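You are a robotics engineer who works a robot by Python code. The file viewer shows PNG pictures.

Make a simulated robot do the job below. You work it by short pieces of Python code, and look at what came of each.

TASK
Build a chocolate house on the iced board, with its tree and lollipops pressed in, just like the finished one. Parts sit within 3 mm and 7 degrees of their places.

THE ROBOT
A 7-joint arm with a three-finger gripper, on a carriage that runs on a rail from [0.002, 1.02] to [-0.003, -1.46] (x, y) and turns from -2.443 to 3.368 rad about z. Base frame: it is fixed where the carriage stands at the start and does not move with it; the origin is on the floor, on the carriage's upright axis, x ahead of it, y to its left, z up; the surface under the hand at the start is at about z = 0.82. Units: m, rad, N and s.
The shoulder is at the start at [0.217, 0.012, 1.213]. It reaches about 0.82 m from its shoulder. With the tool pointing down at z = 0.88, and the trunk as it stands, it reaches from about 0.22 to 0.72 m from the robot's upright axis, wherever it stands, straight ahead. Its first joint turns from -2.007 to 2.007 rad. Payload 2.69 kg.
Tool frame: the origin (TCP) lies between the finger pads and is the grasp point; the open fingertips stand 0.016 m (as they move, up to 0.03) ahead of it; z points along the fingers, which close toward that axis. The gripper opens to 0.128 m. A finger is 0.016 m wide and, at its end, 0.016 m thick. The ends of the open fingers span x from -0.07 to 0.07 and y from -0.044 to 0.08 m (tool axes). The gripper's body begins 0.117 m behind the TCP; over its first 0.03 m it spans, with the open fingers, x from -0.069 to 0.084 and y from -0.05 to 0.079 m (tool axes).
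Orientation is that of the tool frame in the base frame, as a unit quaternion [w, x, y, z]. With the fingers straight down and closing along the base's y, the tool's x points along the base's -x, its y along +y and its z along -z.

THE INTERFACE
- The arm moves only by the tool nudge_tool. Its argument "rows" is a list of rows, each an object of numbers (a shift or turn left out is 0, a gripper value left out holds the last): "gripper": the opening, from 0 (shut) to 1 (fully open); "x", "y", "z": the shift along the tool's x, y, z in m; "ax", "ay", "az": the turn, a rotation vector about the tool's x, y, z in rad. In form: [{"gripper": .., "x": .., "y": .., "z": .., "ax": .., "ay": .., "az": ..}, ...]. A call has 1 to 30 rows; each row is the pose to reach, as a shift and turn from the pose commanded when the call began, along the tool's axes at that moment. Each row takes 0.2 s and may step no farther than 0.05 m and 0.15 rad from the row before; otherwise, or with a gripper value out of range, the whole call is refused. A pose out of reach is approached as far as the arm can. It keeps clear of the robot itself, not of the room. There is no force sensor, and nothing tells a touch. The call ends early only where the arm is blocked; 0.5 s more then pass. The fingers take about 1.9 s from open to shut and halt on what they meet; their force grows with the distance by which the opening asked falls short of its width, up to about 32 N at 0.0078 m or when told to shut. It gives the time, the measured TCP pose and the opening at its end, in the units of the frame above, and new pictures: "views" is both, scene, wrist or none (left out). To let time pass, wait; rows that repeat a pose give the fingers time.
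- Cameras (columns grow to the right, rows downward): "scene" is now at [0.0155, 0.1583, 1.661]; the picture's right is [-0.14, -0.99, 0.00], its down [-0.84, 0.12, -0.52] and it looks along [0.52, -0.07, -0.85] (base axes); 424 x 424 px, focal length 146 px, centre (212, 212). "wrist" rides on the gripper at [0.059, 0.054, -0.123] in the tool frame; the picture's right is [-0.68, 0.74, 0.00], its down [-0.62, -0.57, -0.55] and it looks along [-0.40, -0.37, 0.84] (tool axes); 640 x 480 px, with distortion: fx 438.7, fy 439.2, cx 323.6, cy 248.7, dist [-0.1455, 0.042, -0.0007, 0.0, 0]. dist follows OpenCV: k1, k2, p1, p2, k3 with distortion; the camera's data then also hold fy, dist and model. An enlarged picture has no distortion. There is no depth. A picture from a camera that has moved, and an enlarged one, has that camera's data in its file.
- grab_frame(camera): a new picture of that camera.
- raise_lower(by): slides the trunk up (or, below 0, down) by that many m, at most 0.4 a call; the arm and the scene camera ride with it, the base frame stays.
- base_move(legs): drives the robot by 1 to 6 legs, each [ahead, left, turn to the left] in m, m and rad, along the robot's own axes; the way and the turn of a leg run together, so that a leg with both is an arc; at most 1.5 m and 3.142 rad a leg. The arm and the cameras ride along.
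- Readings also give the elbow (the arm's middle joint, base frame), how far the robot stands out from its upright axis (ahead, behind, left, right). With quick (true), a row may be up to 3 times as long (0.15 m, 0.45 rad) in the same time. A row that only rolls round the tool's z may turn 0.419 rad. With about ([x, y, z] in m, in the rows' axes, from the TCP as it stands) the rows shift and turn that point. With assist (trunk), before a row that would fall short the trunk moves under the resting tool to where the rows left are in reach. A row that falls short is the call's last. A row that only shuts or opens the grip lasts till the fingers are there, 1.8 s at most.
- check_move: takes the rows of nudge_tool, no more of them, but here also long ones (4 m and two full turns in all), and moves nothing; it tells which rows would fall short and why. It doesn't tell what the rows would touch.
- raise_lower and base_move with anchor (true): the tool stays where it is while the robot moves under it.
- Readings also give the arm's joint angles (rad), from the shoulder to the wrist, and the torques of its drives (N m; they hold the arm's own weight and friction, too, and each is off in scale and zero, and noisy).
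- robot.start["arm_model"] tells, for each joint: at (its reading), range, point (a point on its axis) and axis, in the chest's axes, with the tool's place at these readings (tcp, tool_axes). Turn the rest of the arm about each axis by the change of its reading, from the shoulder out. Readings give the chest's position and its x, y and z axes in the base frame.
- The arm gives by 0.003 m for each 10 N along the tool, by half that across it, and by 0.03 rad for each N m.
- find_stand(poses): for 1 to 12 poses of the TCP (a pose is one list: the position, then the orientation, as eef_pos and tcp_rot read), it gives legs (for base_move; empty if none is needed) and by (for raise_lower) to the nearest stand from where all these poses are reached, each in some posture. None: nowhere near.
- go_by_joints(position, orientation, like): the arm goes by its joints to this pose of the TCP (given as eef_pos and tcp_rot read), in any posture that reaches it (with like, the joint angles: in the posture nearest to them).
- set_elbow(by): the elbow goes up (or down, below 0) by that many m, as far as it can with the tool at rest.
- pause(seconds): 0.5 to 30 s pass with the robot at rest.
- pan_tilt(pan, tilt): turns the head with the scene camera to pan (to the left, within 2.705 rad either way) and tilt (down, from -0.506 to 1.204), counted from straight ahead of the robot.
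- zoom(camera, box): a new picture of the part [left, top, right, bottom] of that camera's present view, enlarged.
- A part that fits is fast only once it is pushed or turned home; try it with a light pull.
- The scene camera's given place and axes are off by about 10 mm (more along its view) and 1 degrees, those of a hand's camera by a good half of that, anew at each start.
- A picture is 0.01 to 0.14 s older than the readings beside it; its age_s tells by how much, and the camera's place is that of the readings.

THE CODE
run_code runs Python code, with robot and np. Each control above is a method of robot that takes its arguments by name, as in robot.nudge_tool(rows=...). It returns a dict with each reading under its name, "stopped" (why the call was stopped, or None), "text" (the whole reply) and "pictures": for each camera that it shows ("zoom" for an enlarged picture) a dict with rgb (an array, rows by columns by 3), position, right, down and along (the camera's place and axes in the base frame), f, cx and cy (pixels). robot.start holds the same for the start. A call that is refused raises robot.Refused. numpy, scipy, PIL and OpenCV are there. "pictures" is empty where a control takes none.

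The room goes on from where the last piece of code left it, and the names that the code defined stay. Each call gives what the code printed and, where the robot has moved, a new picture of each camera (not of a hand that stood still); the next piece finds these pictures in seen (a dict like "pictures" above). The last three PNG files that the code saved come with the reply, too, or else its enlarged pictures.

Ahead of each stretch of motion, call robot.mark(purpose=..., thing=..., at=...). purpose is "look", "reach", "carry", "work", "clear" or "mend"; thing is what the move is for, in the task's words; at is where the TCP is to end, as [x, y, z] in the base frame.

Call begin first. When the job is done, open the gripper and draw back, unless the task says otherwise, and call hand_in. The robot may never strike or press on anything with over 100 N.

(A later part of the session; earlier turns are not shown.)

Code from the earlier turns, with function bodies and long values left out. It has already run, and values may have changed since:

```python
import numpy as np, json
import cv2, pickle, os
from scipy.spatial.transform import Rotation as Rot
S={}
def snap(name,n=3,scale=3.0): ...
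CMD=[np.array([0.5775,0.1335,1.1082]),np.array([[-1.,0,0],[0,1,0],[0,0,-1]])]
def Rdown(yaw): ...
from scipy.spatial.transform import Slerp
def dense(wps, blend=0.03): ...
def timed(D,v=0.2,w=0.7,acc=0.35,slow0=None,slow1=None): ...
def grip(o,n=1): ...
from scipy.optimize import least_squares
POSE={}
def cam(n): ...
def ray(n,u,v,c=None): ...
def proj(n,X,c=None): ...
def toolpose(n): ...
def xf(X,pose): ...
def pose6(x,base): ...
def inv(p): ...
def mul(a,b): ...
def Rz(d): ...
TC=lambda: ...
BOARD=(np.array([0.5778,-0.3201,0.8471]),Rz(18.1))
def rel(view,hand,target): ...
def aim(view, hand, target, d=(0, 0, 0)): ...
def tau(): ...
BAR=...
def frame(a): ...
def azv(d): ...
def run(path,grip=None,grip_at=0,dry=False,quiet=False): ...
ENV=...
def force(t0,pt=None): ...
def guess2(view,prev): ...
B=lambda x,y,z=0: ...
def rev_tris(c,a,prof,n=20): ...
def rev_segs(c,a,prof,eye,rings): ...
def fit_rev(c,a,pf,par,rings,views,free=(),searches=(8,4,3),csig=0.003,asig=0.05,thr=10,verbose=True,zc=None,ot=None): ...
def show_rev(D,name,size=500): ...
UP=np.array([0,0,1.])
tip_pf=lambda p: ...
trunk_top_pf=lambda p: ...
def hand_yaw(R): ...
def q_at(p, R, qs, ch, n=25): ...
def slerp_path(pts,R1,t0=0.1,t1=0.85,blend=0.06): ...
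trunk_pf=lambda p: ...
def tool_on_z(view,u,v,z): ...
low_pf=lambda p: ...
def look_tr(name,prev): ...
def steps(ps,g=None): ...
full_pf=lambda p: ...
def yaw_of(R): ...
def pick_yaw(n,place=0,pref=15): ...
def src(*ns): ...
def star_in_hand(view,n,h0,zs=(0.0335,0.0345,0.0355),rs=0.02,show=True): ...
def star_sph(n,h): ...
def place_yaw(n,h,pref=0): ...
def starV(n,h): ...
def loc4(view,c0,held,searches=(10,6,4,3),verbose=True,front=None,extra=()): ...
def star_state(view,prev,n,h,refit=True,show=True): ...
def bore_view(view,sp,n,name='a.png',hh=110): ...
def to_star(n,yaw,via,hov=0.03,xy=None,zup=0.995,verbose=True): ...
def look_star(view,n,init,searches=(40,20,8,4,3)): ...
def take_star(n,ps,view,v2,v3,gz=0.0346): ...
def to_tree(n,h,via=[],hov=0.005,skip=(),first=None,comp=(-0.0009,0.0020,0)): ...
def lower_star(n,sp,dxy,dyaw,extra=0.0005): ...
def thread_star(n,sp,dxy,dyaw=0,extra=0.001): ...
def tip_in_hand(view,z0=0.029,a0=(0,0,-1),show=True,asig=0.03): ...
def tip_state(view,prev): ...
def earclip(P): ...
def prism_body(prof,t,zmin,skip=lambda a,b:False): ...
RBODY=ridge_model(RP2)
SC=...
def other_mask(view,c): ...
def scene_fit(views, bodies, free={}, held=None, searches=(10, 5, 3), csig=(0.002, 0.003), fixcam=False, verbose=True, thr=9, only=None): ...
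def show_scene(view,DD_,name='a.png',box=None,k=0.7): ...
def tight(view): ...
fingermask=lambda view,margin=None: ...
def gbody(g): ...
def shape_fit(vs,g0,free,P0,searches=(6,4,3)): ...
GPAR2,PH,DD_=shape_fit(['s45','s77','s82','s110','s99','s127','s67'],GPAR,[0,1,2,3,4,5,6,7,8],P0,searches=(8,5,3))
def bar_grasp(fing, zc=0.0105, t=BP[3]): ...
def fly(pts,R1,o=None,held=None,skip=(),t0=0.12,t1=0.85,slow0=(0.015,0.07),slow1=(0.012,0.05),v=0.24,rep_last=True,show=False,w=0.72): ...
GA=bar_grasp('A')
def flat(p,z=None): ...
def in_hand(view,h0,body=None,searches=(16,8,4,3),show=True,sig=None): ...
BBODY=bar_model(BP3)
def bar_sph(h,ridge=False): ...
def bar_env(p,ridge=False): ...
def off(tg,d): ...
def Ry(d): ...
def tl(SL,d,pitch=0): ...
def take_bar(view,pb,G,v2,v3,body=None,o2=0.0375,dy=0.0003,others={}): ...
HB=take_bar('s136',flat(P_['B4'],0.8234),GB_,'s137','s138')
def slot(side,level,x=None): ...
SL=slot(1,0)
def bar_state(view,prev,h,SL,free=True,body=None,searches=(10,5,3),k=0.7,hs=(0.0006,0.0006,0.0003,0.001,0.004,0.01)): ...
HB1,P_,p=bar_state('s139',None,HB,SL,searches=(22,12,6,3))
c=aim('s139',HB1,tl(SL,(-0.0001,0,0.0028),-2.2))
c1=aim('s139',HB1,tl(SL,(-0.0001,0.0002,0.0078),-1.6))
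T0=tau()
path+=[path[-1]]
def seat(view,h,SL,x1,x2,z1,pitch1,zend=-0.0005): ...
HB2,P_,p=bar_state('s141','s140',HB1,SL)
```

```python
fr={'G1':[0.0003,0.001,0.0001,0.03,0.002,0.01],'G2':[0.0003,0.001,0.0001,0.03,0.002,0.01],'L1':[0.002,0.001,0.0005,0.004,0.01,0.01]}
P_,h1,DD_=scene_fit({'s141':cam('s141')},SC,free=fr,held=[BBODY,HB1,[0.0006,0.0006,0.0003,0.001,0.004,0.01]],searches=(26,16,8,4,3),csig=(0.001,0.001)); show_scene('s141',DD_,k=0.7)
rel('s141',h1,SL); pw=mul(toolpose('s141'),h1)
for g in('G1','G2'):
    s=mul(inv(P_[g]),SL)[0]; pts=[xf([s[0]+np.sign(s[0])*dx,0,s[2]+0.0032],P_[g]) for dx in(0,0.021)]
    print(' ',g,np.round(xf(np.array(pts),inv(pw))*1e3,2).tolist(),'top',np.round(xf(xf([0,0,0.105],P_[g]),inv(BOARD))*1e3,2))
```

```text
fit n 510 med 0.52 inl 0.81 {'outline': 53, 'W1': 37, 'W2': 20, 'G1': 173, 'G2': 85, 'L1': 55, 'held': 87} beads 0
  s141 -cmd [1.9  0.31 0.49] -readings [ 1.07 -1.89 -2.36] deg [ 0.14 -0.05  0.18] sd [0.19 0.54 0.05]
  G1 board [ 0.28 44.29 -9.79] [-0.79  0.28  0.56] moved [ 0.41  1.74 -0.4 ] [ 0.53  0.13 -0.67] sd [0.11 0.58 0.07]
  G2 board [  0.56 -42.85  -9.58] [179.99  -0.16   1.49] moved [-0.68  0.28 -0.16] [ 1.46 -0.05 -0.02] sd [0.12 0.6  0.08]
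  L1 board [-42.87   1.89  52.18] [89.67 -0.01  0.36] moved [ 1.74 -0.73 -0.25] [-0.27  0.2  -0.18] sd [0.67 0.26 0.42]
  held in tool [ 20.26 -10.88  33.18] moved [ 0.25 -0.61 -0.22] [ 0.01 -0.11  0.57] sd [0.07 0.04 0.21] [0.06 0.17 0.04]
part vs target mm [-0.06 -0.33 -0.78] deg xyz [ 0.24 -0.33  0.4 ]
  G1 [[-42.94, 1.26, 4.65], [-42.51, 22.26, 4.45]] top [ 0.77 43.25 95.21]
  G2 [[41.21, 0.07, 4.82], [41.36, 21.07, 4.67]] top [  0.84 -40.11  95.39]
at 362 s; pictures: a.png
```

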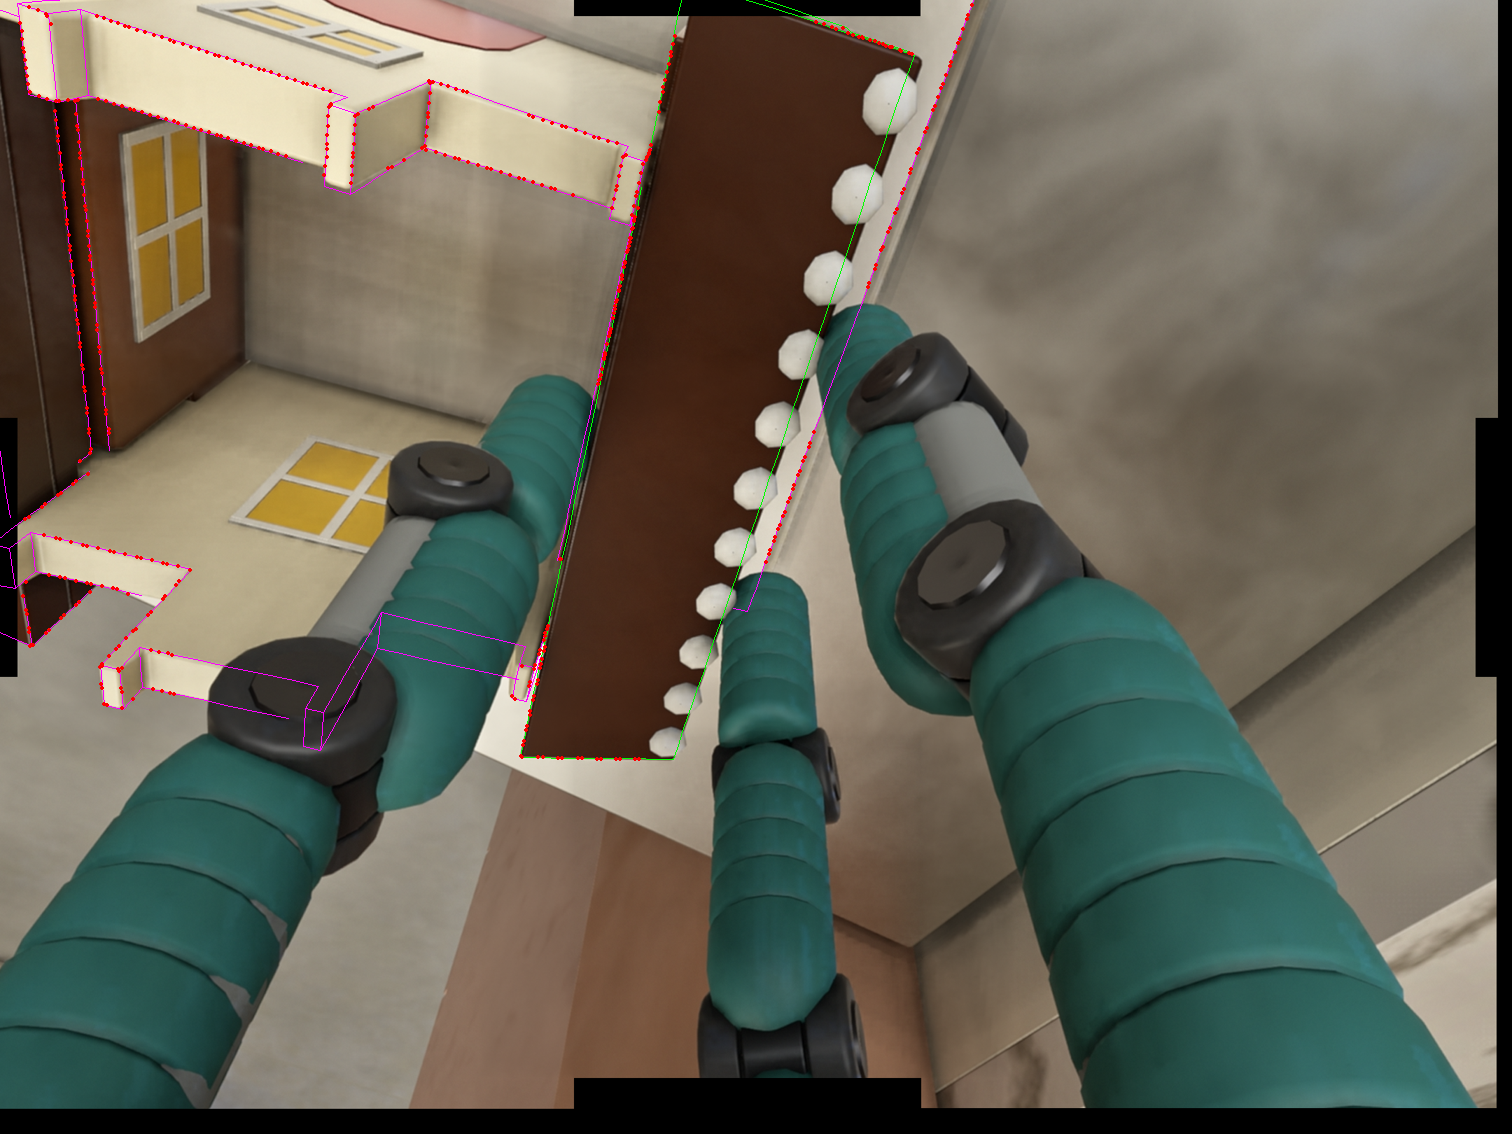

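```python
def track_pts(v0,v1,X,nrm,c1,h=28,sr=22):
    # follow small plane patches (centre X, normal nrm) from view v0 to v1; returns their pixels in v1
    out=[]; c0=cam(v0); g0=cv2.cvtColor(S[v0]['rgb'],cv2.COLOR_RGB2GRAY).astype(np.float32); g1=cv2.cvtColor(S[v1]['rgb'],cv2.COLOR_RGB2GRAY).astype(np.float32)
    for x,n in zip(X,nrm):
        e1,e2=frame(np.array(n,float)); Pq=np.array([x+0.004*(a*e1+b*e2) for a,b in((1,1),(1,-1),(-1,-1),(-1,1))])
        Hm=cv2.getPerspectiveTransform(proj(v0,Pq,c0).astype(np.float32),proj(v1,Pq,c1).astype(np.float32)); w=cv2.warpPerspective(g0,Hm,g1.shape[::-1],flags=cv2.INTER_CUBIC)
        u,v=proj(v1,x[None],c1)[0]; iu,iv=int(round(u)),int(round(v))
        if min(iu,iv)<h+sr or iu>g1.shape[1]-h-sr-1 or iv>g1.shape[0]-h-sr-1: out.append((np.nan,np.nan,0)); continue
        r=cv2.matchTemplate(g1[iv-h-sr:iv+h+sr+1,iu-h-sr:iu+h+sr+1],w[iv-h:iv+h+1,iu-h:iu+h+1],cv2.TM_CCOEFF_NORMED); j,i=np.unravel_index(r.argmax(),r.shape)
        if not(0<i<2*sr and 0<j<2*sr): out.append((np.nan,np.nan,0)); continue
        di=(r[j,i-1]-r[j,i+1])/(2*(r[j,i-1]-2*r[j,i]+r[j,i+1])); dj=(r[j-1,i]-r[j+1,i])/(2*(r[j-1,i]-2*r[j,i]+r[j+1,i]))
        out.append((u+i+di-sr,v+j+dj-sr,r.max()))
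    return np.array(out)
def hit(view,u,v,p,n):
    o,d=ray(view,u,v); return o+d*((p-o)@n)/(d@n)
ex,ey=BOARD[1][:,0],BOARD[1][:,1]; k=1/0.7
F_=[('W1win',(150,330),B(-41.2,0,0),ex),('W1win',(216,286),B(-41.2,0,0),ex),('W1win',(176,222),B(-41.2,0,0),ex),('W1win',(140,235),B(-41.2,0,0),ex),('W1win',(212,200),B(-41.2,0,0),ex),
 ('corner',(255,347),B(0,0,0),UP),('W1slot',(207,383),B(-41.2,0,0),ex),
 ('G2win',(242,516),B(0,-38.6,0),ey),('G2win',(325,428),B(0,-38.6,0),ey),('G2win',(335,483),B(0,-38.6,0),ey),
 ('G1win',(370,70),B(0,46.5,0),ey),('G1win',(310,40),B(0,46.5,0),ey),('G1door',(480,40),B(0,46.5,0),ey),
 ('G1nub',(340,205),B(0,0,101),UP),('G1nub',(50,115),B(0,0,101),UP),('G1nub',(618,222),B(0,0,81),UP),('G2nub',(128,690),B(0,0,101),UP),('G2nub',(522,685),B(0,0,81),UP),
 ('tablecorner',(915,920),np.array([0,0,0.823]),UP),('table',(1120,300),np.array([0,0,0.823]),UP),('table',(1300,430),np.array([0,0,0.823]),UP),('table',(1400,200),np.array([0,0,0.823]),UP)]
X_=np.array([hit('s140',u*k,v*k,p,n) for _,(u,v),p,n in F_]); N_=[f[3] for f in F_]
POSE['s141']=guess2('s141','s140'); c1=cam('s141'); U_=track_pts('s140','s141',X_,N_,c1)
print('guess tool-cmd',(toolpose('s141')[0]-S['s141']['cmd'][0])*1e3)
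for f,x,u,p in zip(F_,X_,U_,proj('s141',X_,c1)): print(f[0],np.round(xf(x,inv(BOARD))*1e3,1),np.round(u[:2]-p,1),round(u[2],3))
```

```text
guess tool-cmd [1.3723 1.6914 2.9619]
W1win [-41.2 -18.4  39.2] [ -6.3 -10.1] 0.991
W1win [-41.2 -18.5  14.6] [-4.8 -9.8] 0.993
W1win [-41.2  -1.3  28. ] [ -5.8 -12.1] 0.959
W1win [-41.2  -0.3  39.6] [ -7.2 -12. ] 0.991
W1win [-41.2  -0.6  14.7] [ -4.8 -12. ] 0.995
corner [-40.3 -38.3   0. ] [-4.9 -4.2] 0.974
W1slot [-41.2 -38.4  20.2] [-4.7 -8.1] 0.996
G2win [-15.5 -38.6  60.9] [ -3.9 -12.7] 0.961
G2win [-14.6 -38.6  25.4] [-3.2 -8.4] 0.938
G2win [ -5.4 -38.6  43.9] [ -1.6 -10.2] 0.962
G1win [ 8.9 46.5 77.2] [nan nan] 0.0
G1win [-0.2 46.5 72.1] [nan nan] 0.0
G1door [11.8 46.5 38.3] [  4.  -16.9] 0.957
G1nub [ 14.6  38.2 101. ] [nan nan] 0.0
G1nub [-13.8  38.6 101. ] [nan nan] 0.0
G1nub [41.4 39.  81. ] [nan nan] 0.0
G2nub [-13.8 -43.8 101. ] [ -9.5 -15.3] 0.993
G2nub [ 41.3 -44.6  81. ] [  3.9 -12.2] 0.95
tablecorner [ 206.8 -231.2  -23.8] [2.  0.7] 0.985
table [155.4  24.8 -23.8] [ 3.7 -1. ] 0.953
table [219.    7.4 -23.8] [ 8.7 -2.3] 0.457
table [204.6  64.6 -23.8] [11.7 -2.9] 0.881
at 362 s; pictures: none, as the robot has not moved
```

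```python
def pnp_static(view,X,U,c1,rs=0.002,ps=0.003):
    t0=mul(c1,inv(TC())); f=lambda x:np.r_[(proj(view,X,mul(pose6(x,t0),TC()))-U).ravel()/0.5,x[:3]/ps,x[3:]/rs]
    s=least_squares(f,np.zeros(6),x_scale=1e-3,loss='soft_l1'); sd=np.sqrt(np.diag(np.linalg.inv(s.jac.T@s.jac))); print('shift',np.round(s.x[:3]*1e3,2),np.degrees(s.x[3:]).round(2),'sd',(sd[:3]*1e3).round(2),'res',np.round(s.fun[:-6]*0.5,1))
    return mul(pose6(s.x,t0),TC())
idx=[0,1,2,3,4,6,18,19,21]
c2=pnp_static('s141',X_[idx],U_[idx,:2],c1); POSE['s141']=c2
print('tool-cmd',(toolpose('s141')[0]-S['s141']['cmd'][0])*1e3); rel('s141',HB1,SL)
U_=track_pts('s140','s141',X_,N_,c2,sr=26)
for f,x,u,p in zip(F_,X_,U_,proj('s141',X_,c2)):
    if u[2]>0.8:
        dy=(proj('s141',(x+ey*0.001)[None],c2)[0]-p); print(f[0],np.round(xf(x,inv(BOARD))*1e3,1),np.round(u[:2]-p,1),'= along y',round((u[:2]-p)@dy/(dy@dy),2))
```

```text
shift [ 0.61 -1.1  -1.31] [-0.17  0.1   0.2 ] sd [0.24 0.23 0.14] res [-0.5 -0.   0.1 -0.1  0.   0.5  0.3 -0.   0.2  0.6 -0.4 -0.3 -2.7  0.3  3.2 -2.1 -0.2 -0.2]
tool-cmd [1.9847 0.5889 1.6556]
part vs target mm [-0.53  0.34  0.68] deg xyz [ 0.05 -0.1   0.05]
W1win [-41.2 -18.4  39.2] [0.4 0.1] = along y -0.02
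W1win [-41.2 -18.5  14.6] [-0.1  0.1] = along y -0.01
W1win [-41.2  -1.3  28. ] [-0.2 -0.4] = along y 0.06
W1win [-41.2  -0.3  39.6] [-0.2 -0.3] = along y 0.04
W1win [-41.2  -0.6  14.7] [-0.2 -0.4] = along y 0.06
corner [-40.3 -38.3   0. ] [-0.9  4.1] = along y -0.72
W1slot [-41.2 -38.4  20.2] [ 0.8 -0.1] = along y 0.01
G2win [-15.5 -38.6  60.9] [ 2.5 -6. ] = along y 0.92
G2win [-14.6 -38.6  25.4] [ 1.  -1.3] = along y 0.22
G2win [ -5.4 -38.6  43.9] [ 1.6 -3.8] = along y 0.64
G1win [ 8.9 46.5 77.2] [  2.2 -11.2] = along y 0.87
G1door [11.8 46.5 38.3] [ 2.9 -2.9] = along y 0.32
G1nub [ 14.6  38.2 101. ] [  3.8 -16.8] = along y 1.22
G1nub [-13.8  38.6 101. ] [ -0.8 -17.8] = along y 1.15
G1nub [41.4 39.  81. ] [  4.  -12.3] = along y 1.11
G2nub [-13.8 -43.8 101. ] [  1.9 -10.4] = along y 1.44
G2nub [ 41.3 -44.6  81. ] [ 6.9 -8.5] = along y 1.61
tablecorner [ 206.8 -231.2  -23.8] [ 2.5 -0.3] = along y 0.69
table [155.4  24.8 -23.8] [-3.1  2. ] = along y -0.53
table [204.6  64.6 -23.8] [-1.  0.] = along y -0.08
at 362 s; pictures: none, as the robot has not moved
```

```python
robot.mark(purpose='clear',thing='second lower roof bar',at=[float(CMD[0][0]),float(CMD[0][1]),1.0])
pw=mul(toolpose('s141'),HB1)
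grip(0.054); snap('s142')
c1=guess2('s142','s141'); U_=track_pts('s140','s142',X_,N_,c1); idx=[i for i in [0,1,2,3,4,6,18,19,21] if U_[i,2]>0.8]; print(idx)
c2=pnp_static('s142',X_[idx],U_[idx,:2],c1); POSE['s142']=c2; print('tool-cmd',(toolpose('s142')[0]-S['s142']['cmd'][0])*1e3)
U_=track_pts('s140','s142',X_,N_,c2,sr=26)
for f,x,u,p in zip(F_,X_,U_,proj('s142',X_,c2)):
    if u[2]>0.8 and f[0][0]=='G':
        dy=(proj('s142',(x+ey*0.001)[None],c2)[0]-p); print(f[0],np.round(xf(x,inv(BOARD))*1e3,1),'along y',round((u[:2]-p)@dy/(dy@dy),2))
SC['L2']=[BBODY,pw]
fr={'G1':[0.0003,0.0005,0.0001,0.02,0.002,0.01],'G2':[0.0003,0.0005,0.0001,0.02,0.002,0.01],'L1':[0.001,0.0003,0.0002,0.002,0.002,0.002],'L2':[0.001,0.001,0.001,0.002,0.01,0.01]}
P_,_,DD_=scene_fit({'s142':c2},SC,free=fr,fixcam=True,searches=(9,5,3)); show_scene('s142',DD_,k=0.7)
```

```text
grip t 362.5 eef [ 0.641  -0.2988  0.9321] eef-cmd mm [1.9 2.  0.7] rot deg [ 0.33 -0.04 -0.01] open 0.0533 stopped None
   q [0.686, -0.454, 0.864, 1.122, -0.391, 1.354, -0.393] tau [0.79, -0.14, -15.14, -5.34, -0.03, -0.08, -0.01] base [0.0011, -0.0914, 0.006] chest [-0.0004, -0.0916, 1.1138]
[0, 1, 2, 3, 4, 6, 18, 19, 21]
shift [-0.84  0.98  0.99] [ 0.03 -0.    0.05] sd [0.16 0.15 0.09] res [-0.5  0.3  0.2 -0.2  0.1  0.3  0.1  0.4  0.3 -0.1 -0.2 -0.8 -1.5  0.3  0.1  0.   0.  -1.1]
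tool-cmd [1.9223 0.459  0.5044]
G2win [-15.5 -38.6  60.9] along y 0.12
G2win [-14.6 -38.6  25.4] along y -0.03
G2win [ -5.4 -38.6  43.9] along y 0.17
G1win [ 8.9 46.5 77.2] along y -0.28
G1win [-0.2 46.5 72.1] along y -0.3
G1door [11.8 46.5 38.3] along y -0.28
G1nub [ 14.6  38.2 101. ] along y -0.33
G1nub [-13.8  38.6 101. ] along y -0.39
G1nub [41.4 39.  81. ] along y -0.2
G2nub [-13.8 -43.8 101. ] along y 0.17
G2nub [ 41.3 -44.6  81. ] along y 0.23
fit n 500 med 0.51 inl 0.84 {'outline': 64, 'W1': 2, 'W2': 48, 'G1': 119, 'G2': 84, 'L1': 49, 'L2': 132} beads 1
  G1 board [ 0.2  41.68 -9.25] [-0.06  0.16 -0.22] moved [ 0.34 -0.87  0.14] [-0.25  0.01  0.05] sd [0.09 0.31 0.06]
  G2 board [  0.08 -42.33  -9.39] [-179.88   -0.17   -0.2 ] moved [-0.2  -0.23  0.02] [-0.24 -0.07  0.11] sd [0.11 0.33 0.07]
  L1 board [-43.52   0.07  52.5 ] [89.8  -0.13  0.54] moved [-0.08 -0.08  0.07] [-0.09  0.08 -0.05] sd [0.21 0.11 0.18]
  L2 board [43.72  0.01 51.75] [-89.99  -0.28   0.06] moved [ 0.52 -0.31 -1.53] [ 0.   -0.18 -0.04] sd [0.04 0.05 0.13]
at 363 s; pictures: scene, wrist, a.png
```

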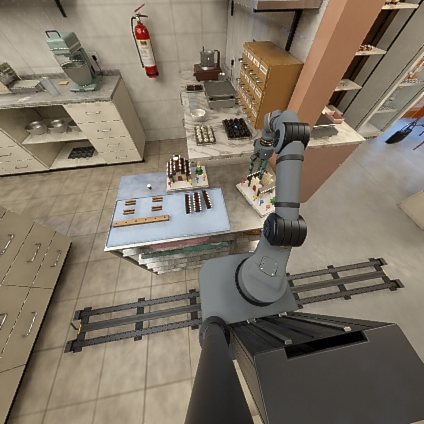

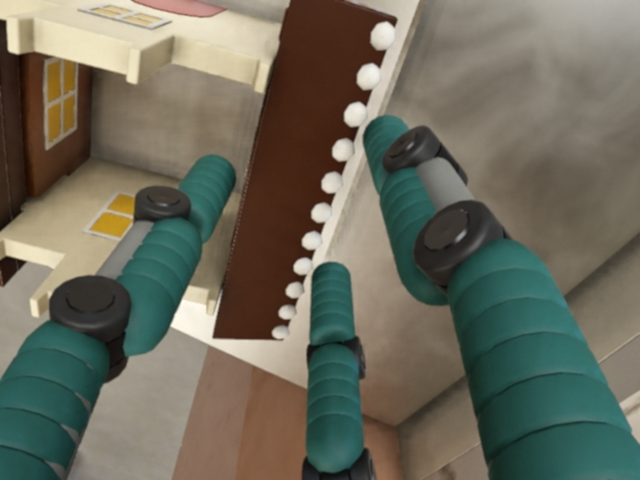

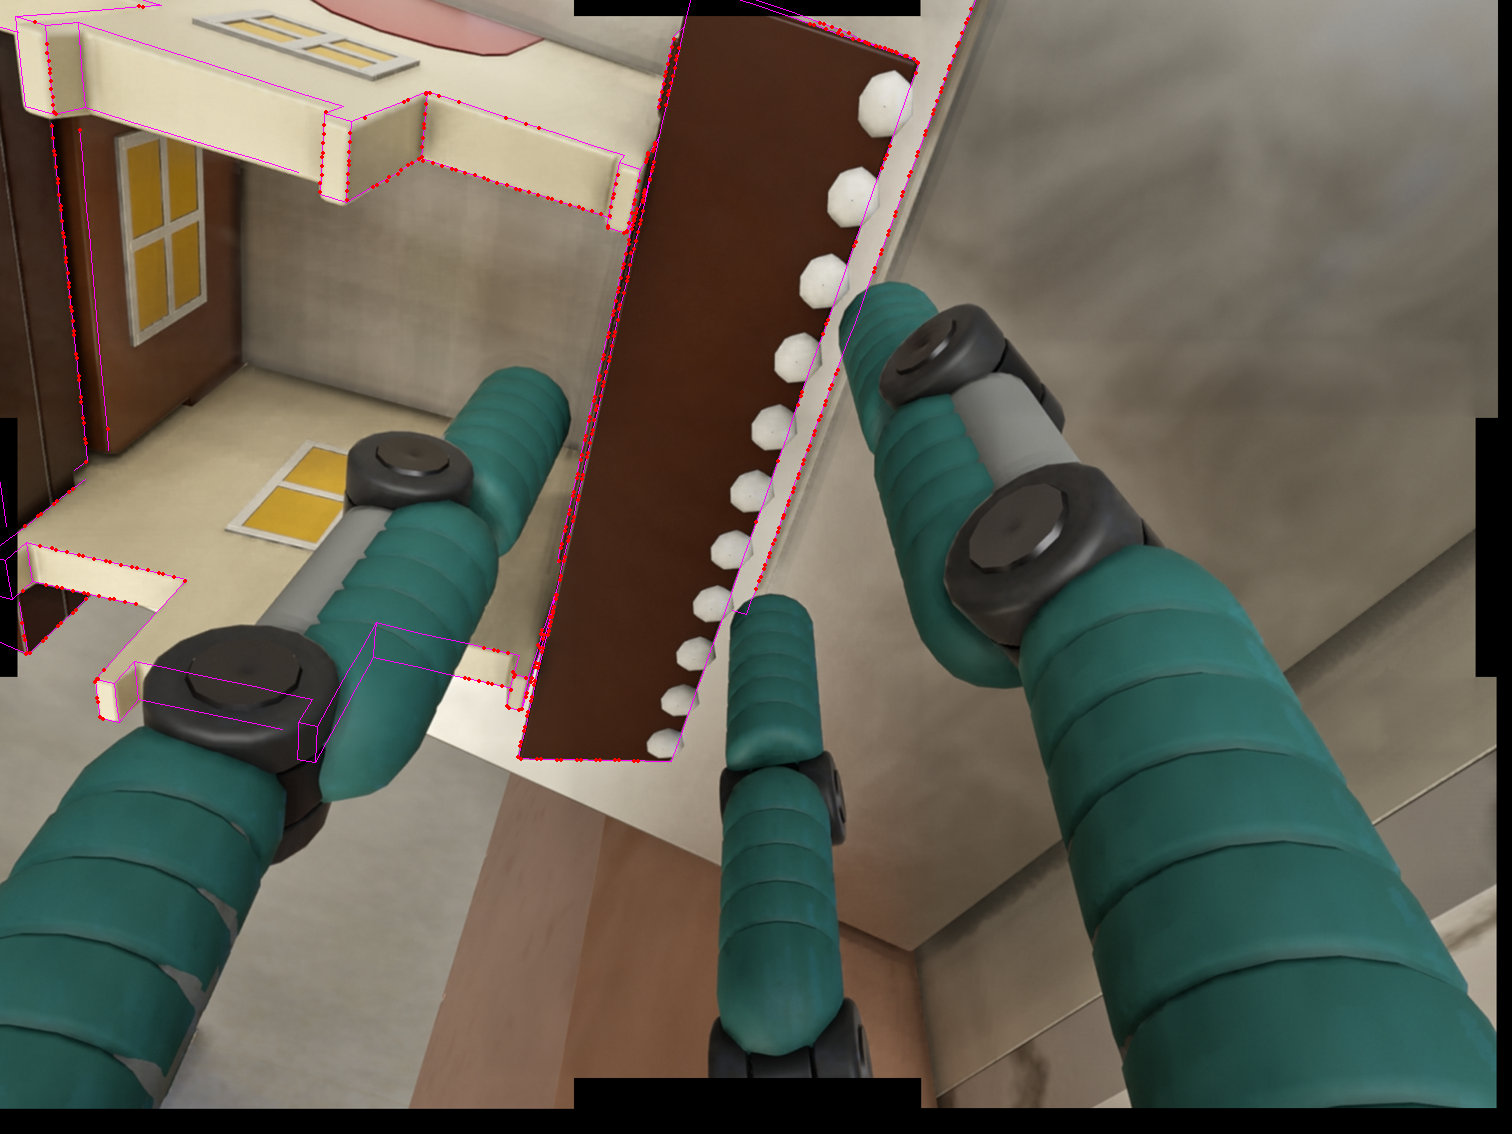

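```python
SC['L2'][1]=P_['L2']; ENV['L2']=bar_env(P_['L2'])
for g,s in(('G1',1),('G2',-1)):
    p=mul(inv(BOARD),PH[g]); SC[g][1]=mul(BOARD,(np.r_[p[0][0],s*0.0424,p[0][2]],p[1]))
BAR['B2']=flat((np.array([0.5374,0.1506,0.8276]),Rz(179.76)))
g2=mul(BAR['B2'],(GA[0]+[0,0.0007,0],GA[1])); Rg=Rdown(yaw_of(g2[1]@Rdown(0).T)); ph=np.r_[g2[0][:2],0.892]+[-0.0012,0.0005,0]
path=fly([(*np.r_[CMD[0][:2],1.003],0.035),(*np.r_[ph[:2],0.955],0.055),ph],Rg,show=True,rep_last=False)
robot.mark(purpose='reach',thing='first upper roof bar',at=[float(x) for x in g2[0]])
```

```text
17 rows; every row is in reach | my ik err 0.0 end q [ 0.32 -1.    0.76  1.52 -0.27  1.    0.42] min|q6| 1.0 margin 0.87 max step [0.07 0.08 0.06 0.09 0.04 0.12 0.09]
  clear: hand-L2 -0 (row 0, z23), hand-g-1_0 9 (row 0, z23), hand-g1_0 9 (row 0, z23), hand-R 13 (row 16, z23), hand-B2 14 (row 16, z23), hand-w1 15 (row 0, z23), hand-g1_2 25 (row 4, z23), hand-g-1_2 29 (row 0, z-13)
[[639, -301, 939], [639, -301, 955], [638, -298, 986], [632, -272, 1000], [626, -247, 997], [619, -217, 994], [610, -181, 990], [599, -136, 985], [589, -90, 979], [578, -45, 974], [567, 0, 969], [556, 45, 964], [545, 91, 958], [537, 125, 937], [536, 128, 911], [536, 128, 899], [536, 128, 892]]
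at 363 s; pictures: scene, wrist
```

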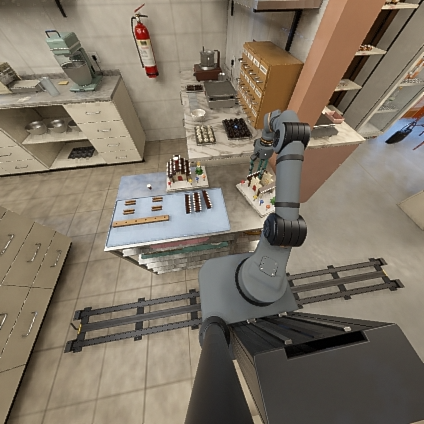

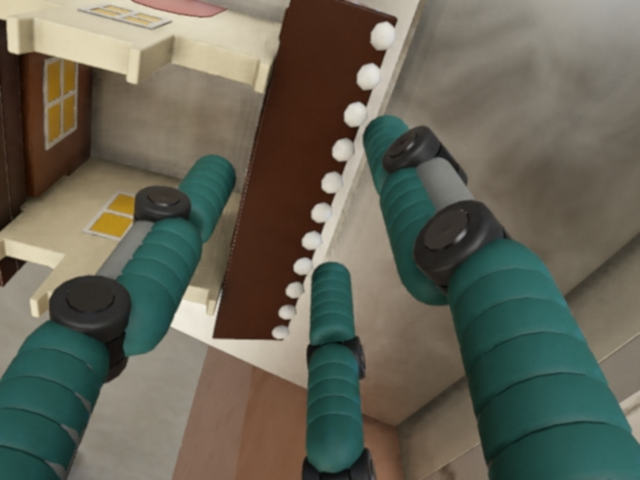

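```python
p0=CMD[0].copy(); path=[(p+ex*0.001*(1 if i<2 else 0.5 if i==2 else 0),R) for i,(p,R) in enumerate(path)]
run(path); snap('s143')
tb={'B2':[BBODY,BAR['B2']],'R':[RBODY,flat((np.array([0.5368,0.0805,0.8276]),Rz(-0.38)))],'B3':[BBODY,BAR['B3']]}
P_,_,DD_=scene_fit({'s143':cam('s143')},tb,free={k:[0.004,0.004,0.0005,0.0003,0.002,0.05] for k in tb},fixcam=True,searches=(16,8,4,3)); POSE.pop('s143')
for k in tb: print(k,np.round(P_[k][0]*1e3,2),round(yaw_of(P_[k][1]),2))
print('ridge in B2',np.round(mul(inv(P_['B2']),P_['R'])[0]*1e3,2)); show_scene('s143',DD_,k=0.6)
```

```text
run t 366.3 eef [0.5358 0.1279 0.8937] eef-cmd mm [-0.3 -0.1  1.7] rot deg [ 0.11 -0.    0.01] open 0.0533 stopped None
   q [0.351, -1.038, 0.768, 1.497, -0.271, 1.023, 0.421] tau [1.07, -0.19, -13.67, -4.81, 0.09, -0.09, -0.09] base [0.0011, -0.0914, 0.006] chest [-0.0004, -0.0916, 1.1136]
fit n 377 med 0.48 inl 0.91 {'B2': 123, 'R': 92, 'B3': 108} beads 27
  B2 board [105.63 461.31 -19.46] [161.61   0.03   0.01] moved [ 1.22 -0.1  -0.29] [ 0.01  0.03 -0.19] sd [0.03 0.04 0.15]
  R board [ 83.39 394.5  -19.41] [-18.25  -0.06  -0.  ] moved [-1.17 -0.22 -0.24] [-0.   -0.06  0.09] sd [0.04 0.08 0.13]
  B3 board [ 80.67 346.52 -20.03] [169.76  -0.06  -0.26] moved [ 1.14  0.62 -0.63] [ 0.01 -0.02  0.05] sd [0.03 0.13 0.12]
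B2 [536.18 150.7  827.31] 179.57
R [535.63  80.29 827.36] -0.29
B3 [547.84  33.81 826.74] -172.27
ridge in B2 [ 0.02 70.41  0.03]
at 366 s; pictures: scene, wrist, a.png
```

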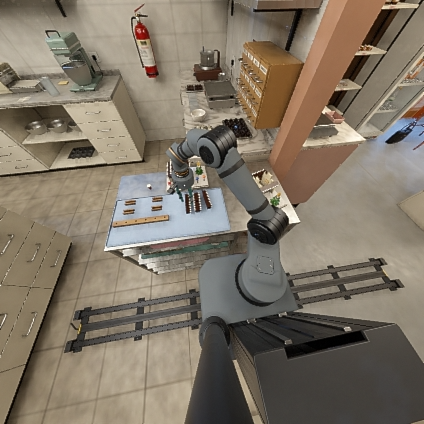

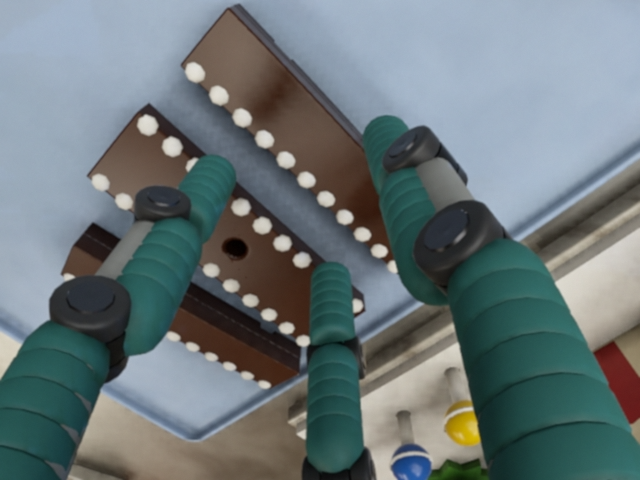

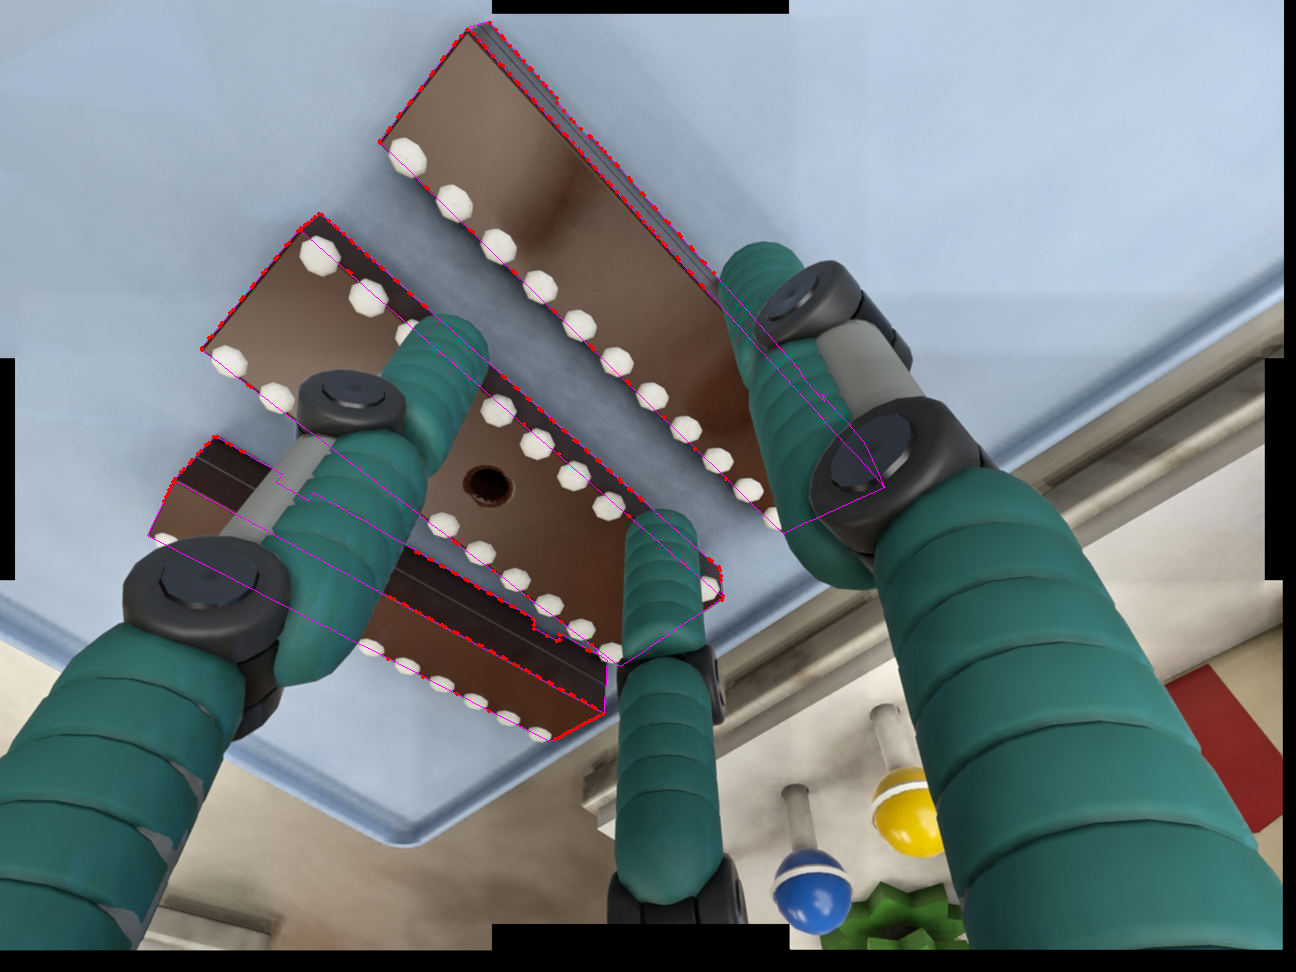

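```python
RID2=flat(P_['R'],0.8275); BAR['B3']=flat(P_['B3'],0.8274)
HB=take_bar('s143',flat(P_['B2'],0.8274),GA,'s144','s145',dy=0.0008,others={'R':[RBODY,RID2]})
```

```text
run t 367.6 eef [0.5374 0.1297 0.8597] eef-cmd mm [0.3 1.7 0.9] rot deg [ 0.14 -0.04  0.21] open 0.0533 stopped None
   q [0.36, -1.049, 0.843, 1.503, -0.241, 0.927, 0.45] tau [0.83, 0.07, -14.38, -4.64, 0.07, -0.09, -0.03] base [0.0011, -0.0914, 0.006] chest [-0.0004, -0.0916, 1.1136]
[ 0.3  0.6 -1.7]
tool in bar [-0.09 22.55 33.28] wanted [ 0.  22.4 33.1] deg [-0.09 -0.1   0.2 ]
grip t 368.8 eef [0.5374 0.1299 0.8598] eef-cmd mm [0.3 1.9 1. ] rot deg [ 0.25 -0.04  0.21] open 0.0448 stopped None
   q [0.36, -1.049, 0.843, 1.503, -0.241, 0.925, 0.45] tau [0.56, 0.02, -14.21, -4.85, 0.02, -0.02, -0.06] base [0.0011, -0.0914, 0.006] chest [-0.0004, -0.0916, 1.1136]
[-0.1 -0.2  0.3]
fit n 149 med 0.63 inl 0.95 {'held': 141} beads 4
  held in tool [ 0.25 22.3  33.79] moved [ 0.15  0.1  -0.52] [0.26 0.05 0.05] sd [0.04 0.06 0.19] [0.05 0.16 0.06]
tool in bar [-0.26 22.46 33.69] [-0.26 -0.05 -0.05]
at 369 s; pictures: scene, wrist, a.png
```

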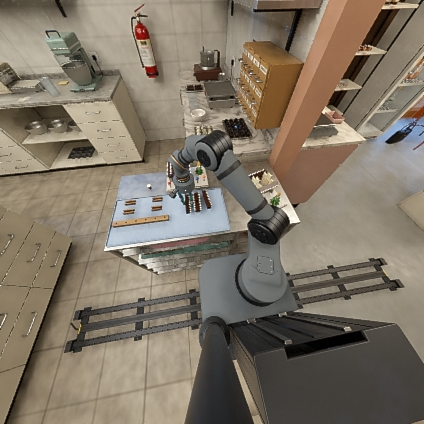

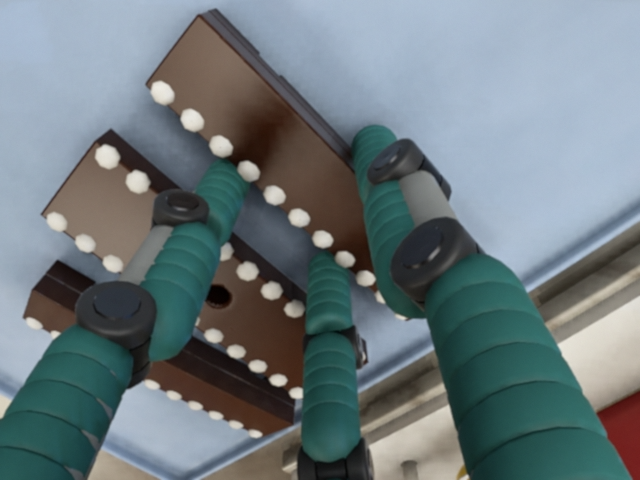

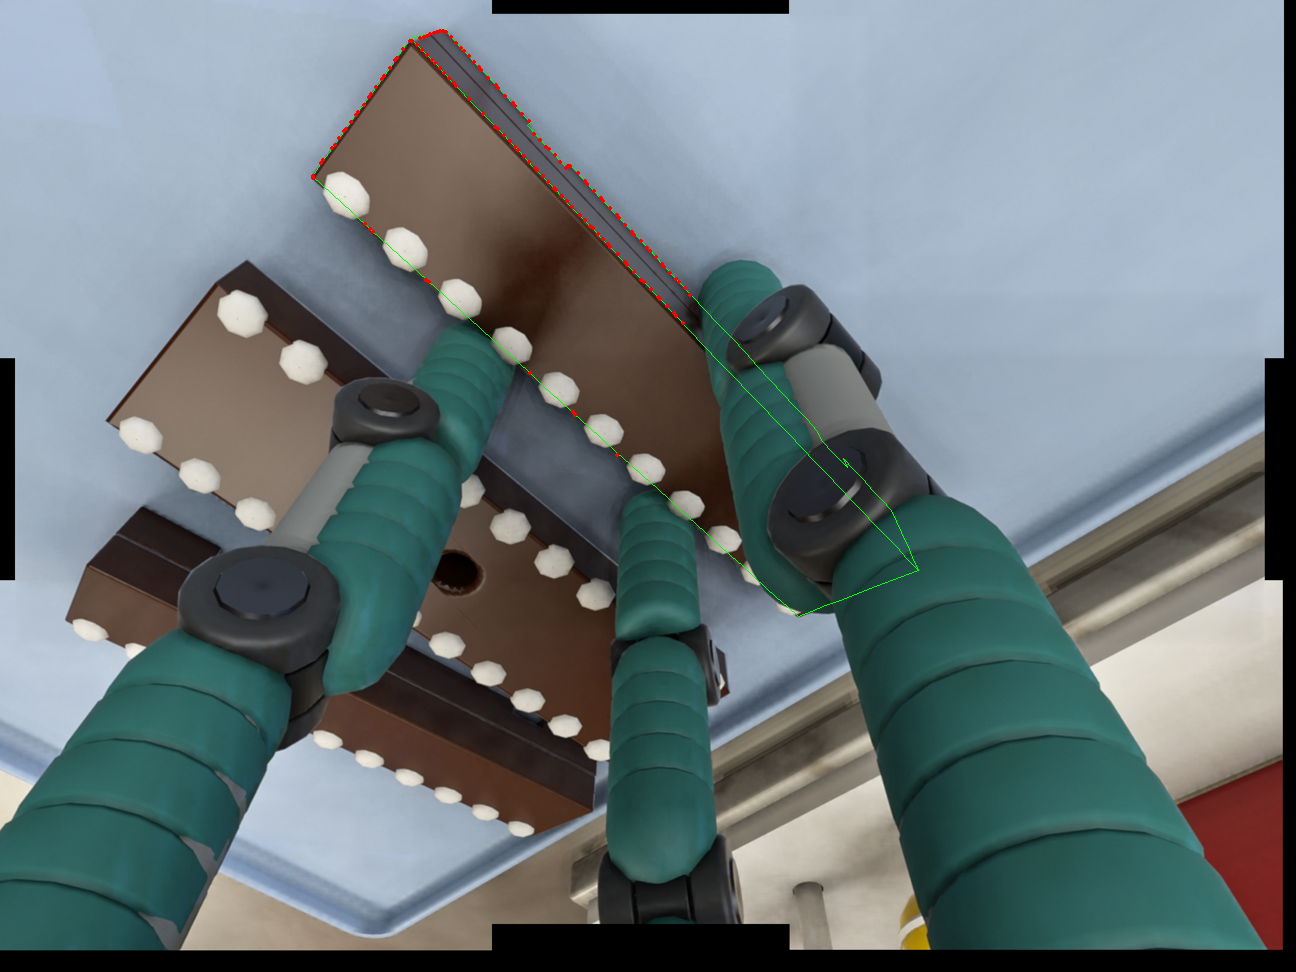

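```python
ENV.pop('B2',None); ENV['R']=bar_env(RID2,True); ENV['B3']=bar_env(BAR['B3'])
def slot(side,level,x=None):
    y0=[0.0437,0.0167][level] if x is None else x; z=[0.0523,0.0724][level]
    return mul(BOARD,(np.array([side*y0,0,z]),Rz(-90*side)))
def carry_bar(h,SL,comp,zc=1.003,t0=0.15,t1=0.78,via=[]):
    hv=mul(off(SL,(0,0.0025,0.012)),inv(h)); hv2=mul(off(SL,(0,0.007,0.05)),inv(h)); comp=np.array(comp)
    return fly([(*np.r_[CMD[0][:2],0.97],0.055)]+via+[(*np.r_[hv2[0][:2]+comp[:2],zc+0.004],0.025),hv[0]+comp],hv[1],held=bar_sph(h),t0=t0,t1=t1,slow0=(0.012,0.05),slow1=(0.014,0.035),show=True,v=0.22)
SL=slot(-1,1); path=carry_bar(HB,SL,(-0.0017,0.0008,0),via=[(0.535,-0.15,1.004)])
```

```text
21 rows; every row is in reach | my ik err 0.0 end q [ 0.93 -0.63  0.56  1.57 -0.32  1.19  0.63] min|q6| 0.95 margin 0.7 max step [0.07 0.06 0.08 0.07 0.04 0.11 0.1 ]
  clear: held-g1_1 3 (row 19, z28), held-g-1_1 3 (row 19, z28), held-tray 4 (row 0, z28), hand-R 5 (row 0, z23), held-g1_2 5 (row 19, z28), held-g-1_2 5 (row 19, z28), hand-tray 7 (row 0, z23), held-table 9 (row 0, z28)
[[537, 128, 865], [537, 128, 877], [537, 128, 901], [537, 125, 937], [537, 105, 966], [537, 65, 978], [536, 26, 983], [536, -10, 987], [536, -45, 991], [536, -79, 995], [535, -114, 999], [535, -151, 1003], [534, -193, 1005], [534, -235, 1005], [533, -277, 1006], [533, -318, 1006], [534, -334, 988], [536, -333, 977], [536, -333, 970], [537, -333, 965], [537, -333, 965]]
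at 369 s; pictures: scene, wrist
```

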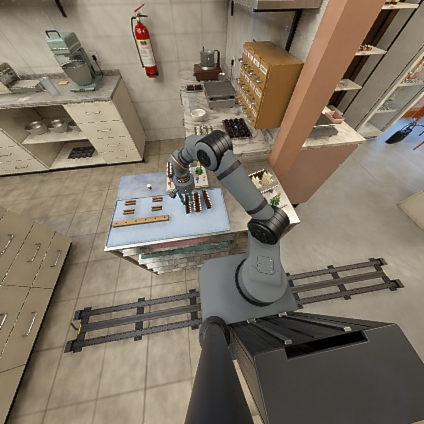

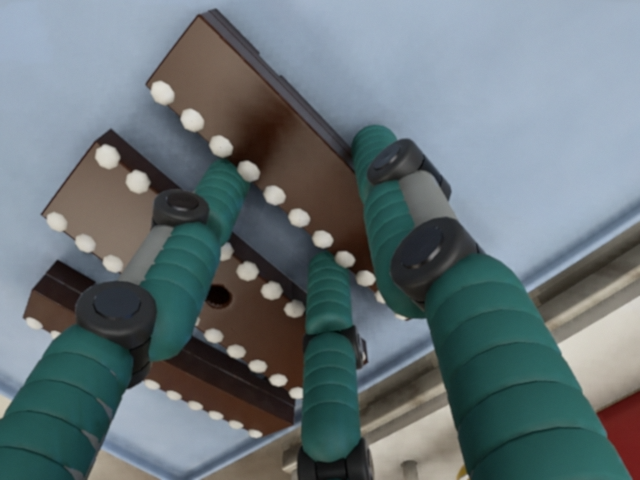

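```python
robot.mark(purpose='carry',thing='first upper roof bar',at=[float(x) for x in mul(SL,inv(HB))[0]])
run(path); snap('s146')
HB1,P_,p=bar_state('s146',None,HB,SL,searches=(20,10,6,3))
```

```text
run t 373.2 eef [ 0.5378 -0.3305  0.965 ] eef-cmd mm [1.1 2.5 0.1] rot deg [0.12 0.19 0.17] open 0.0448 stopped None
   q [0.948, -0.654, 0.569, 1.548, -0.325, 1.203, 0.634] tau [0.08, 0.37, -12.98, -5.88, -0.04, 0.06, -0.07] base [0.0011, -0.0914, 0.006] chest [-0.0003, -0.0915, 1.1139]
fit n 526 med 0.29 inl 0.92 {'outline': 104, 'W1': 0, 'W2': 0, 'G1': 67, 'G2': 102, 'L1': 4, 'L2': 92, 'held': 139} beads 9
  s146 -cmd [1.89 0.56 1.14] -readings [ 0.61 -1.59  0.86] deg [-0.07  0.31  0.09] sd [0.07 0.11 0.06]
  G1 board [ 0.31 42.34 -9.35] [-0.1   0.27 -0.23] moved [ 0.45 -0.06  0.05] [-0.26  0.12  0.02] sd [0.18 0.29 0.1 ]
  G2 board [  0.24 -42.35  -9.42] [179.85  -0.19   0.19] moved [-0.36 -0.05 -0.  ] [ 0.15 -0.09 -0.16] sd [0.12 0.22 0.1 ]
  held in tool [ 0.22 22.23 33.62] moved [-0.02  0.07  0.17] [ 0.19  0.11 -0.07] sd [0.04 0.05 0.19] [0.04 0.17 0.05]
part vs target mm [ 1.26  2.16 13.19] deg xyz [0.51 0.08 0.02]
  G1 step centre line in the bar [[41.46, -2.35, -10.08], [41.5, 18.65, -10.17]]
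  G2 step centre line in the bar [[-43.28, -2.13, -9.89], [-43.22, 18.86, -10.01]]
at 373 s; pictures: scene, wrist, a.png
```

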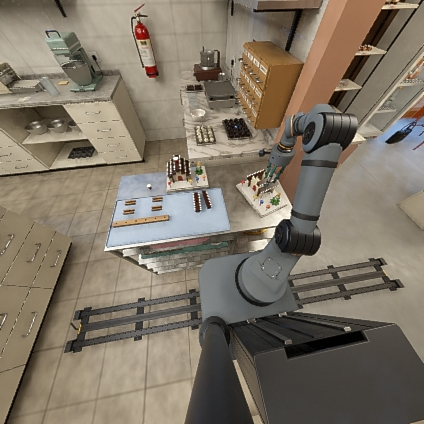

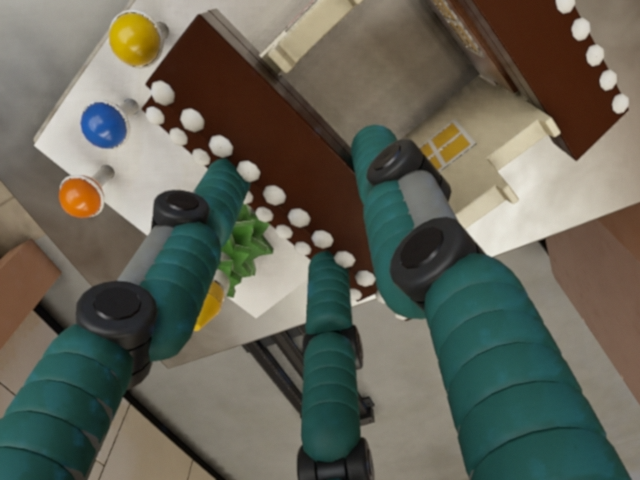

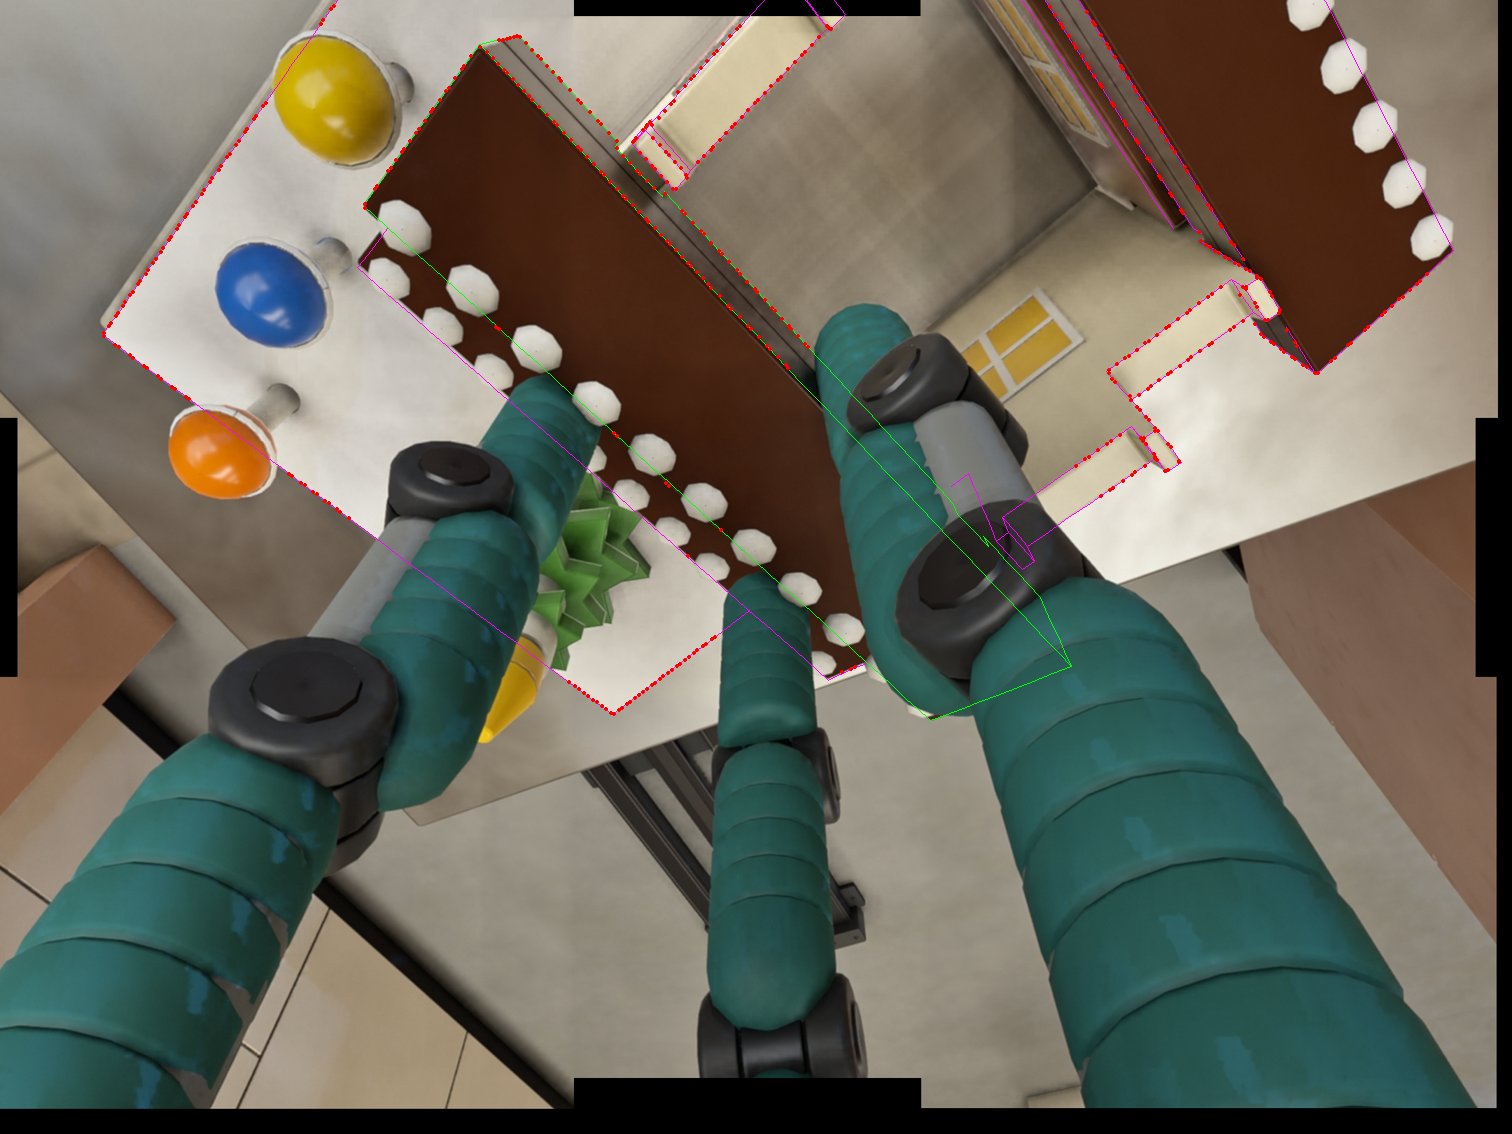

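```python
def hook(view,h,SL,x,z,pitch,roll=0):
    global T0
    c=aim(view,h,tl(SL,(x,0,z),pitch)); c1=aim(view,h,tl(SL,(x,0.0002,z+0.0048),pitch*0.75)); T0=tau()
    path=timed(dense([(CMD[0],CMD[1]),c1,c],0.002),v=0.014,w=0.09); path+=[path[-1]]
    run(path); print(force(T0))
HBm=(0.5*(HB[0]+HB1[0]),HB[1])
hook('s146',HBm,SL,0.0005,0.0031,1.8); snap('s147')
HB2,P_,p=bar_state('s147','s146',HBm,SL)
```

```text
run t 374.4 eef [ 0.5414 -0.3324  0.9554] eef-cmd mm [ 3.  -0.3  0.7] rot deg [0.01 0.21 0.15] open 0.0448 stopped None
   q [0.951, -0.679, 0.571, 1.593, -0.33, 1.119, 0.7] tau [-0.05, 0.08, -12.78, -5.62, -0.11, 0.01, -0.08] base [0.0011, -0.0914, 0.006] chest [-0.0002, -0.0915, 1.1139]
[-0.1 -0.2  0.7]
fit n 497 med 0.32 inl 0.91 {'outline': 105, 'W1': 0, 'W2': 0, 'G1': 31, 'G2': 100, 'L1': 12, 'L2': 105, 'held': 126} beads 9
  s147 -cmd [ 2.99 -0.59  0.48] -readings [ 0.61 -0.55 -0.06] deg [-0.16  0.48  0.2 ] sd [0.06 0.09 0.05]
  G1 board [ 0.43 43.35 -9.37] [-0.05  0.3  -0.34] moved [0.57 0.96 0.02] [-0.37  0.15  0.07] sd [0.18 0.33 0.1 ]
  G2 board [  0.14 -42.46  -9.48] [179.85  -0.36  -0.03] moved [-0.26  0.06 -0.06] [-0.07 -0.25 -0.16] sd [0.11 0.23 0.09]
  held in tool [ 0.23 22.24 33.68] moved [-0.01  0.03  0.03] [ 0.17  0.12 -0.07] sd [0.05 0.05 0.22] [0.05 0.17 0.05]
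part vs target mm [-0.92 -0.55  2.39] deg xyz [0.35 1.96 0.05]
  G1 step centre line in the bar [[44.74, 0.47, 2.08], [44.77, 21.47, 2.06]]
  G2 step centre line in the bar [[-41.55, 0.68, -0.64], [-41.48, 21.68, -0.64]]
at 374 s; pictures: scene, wrist, a.png
```

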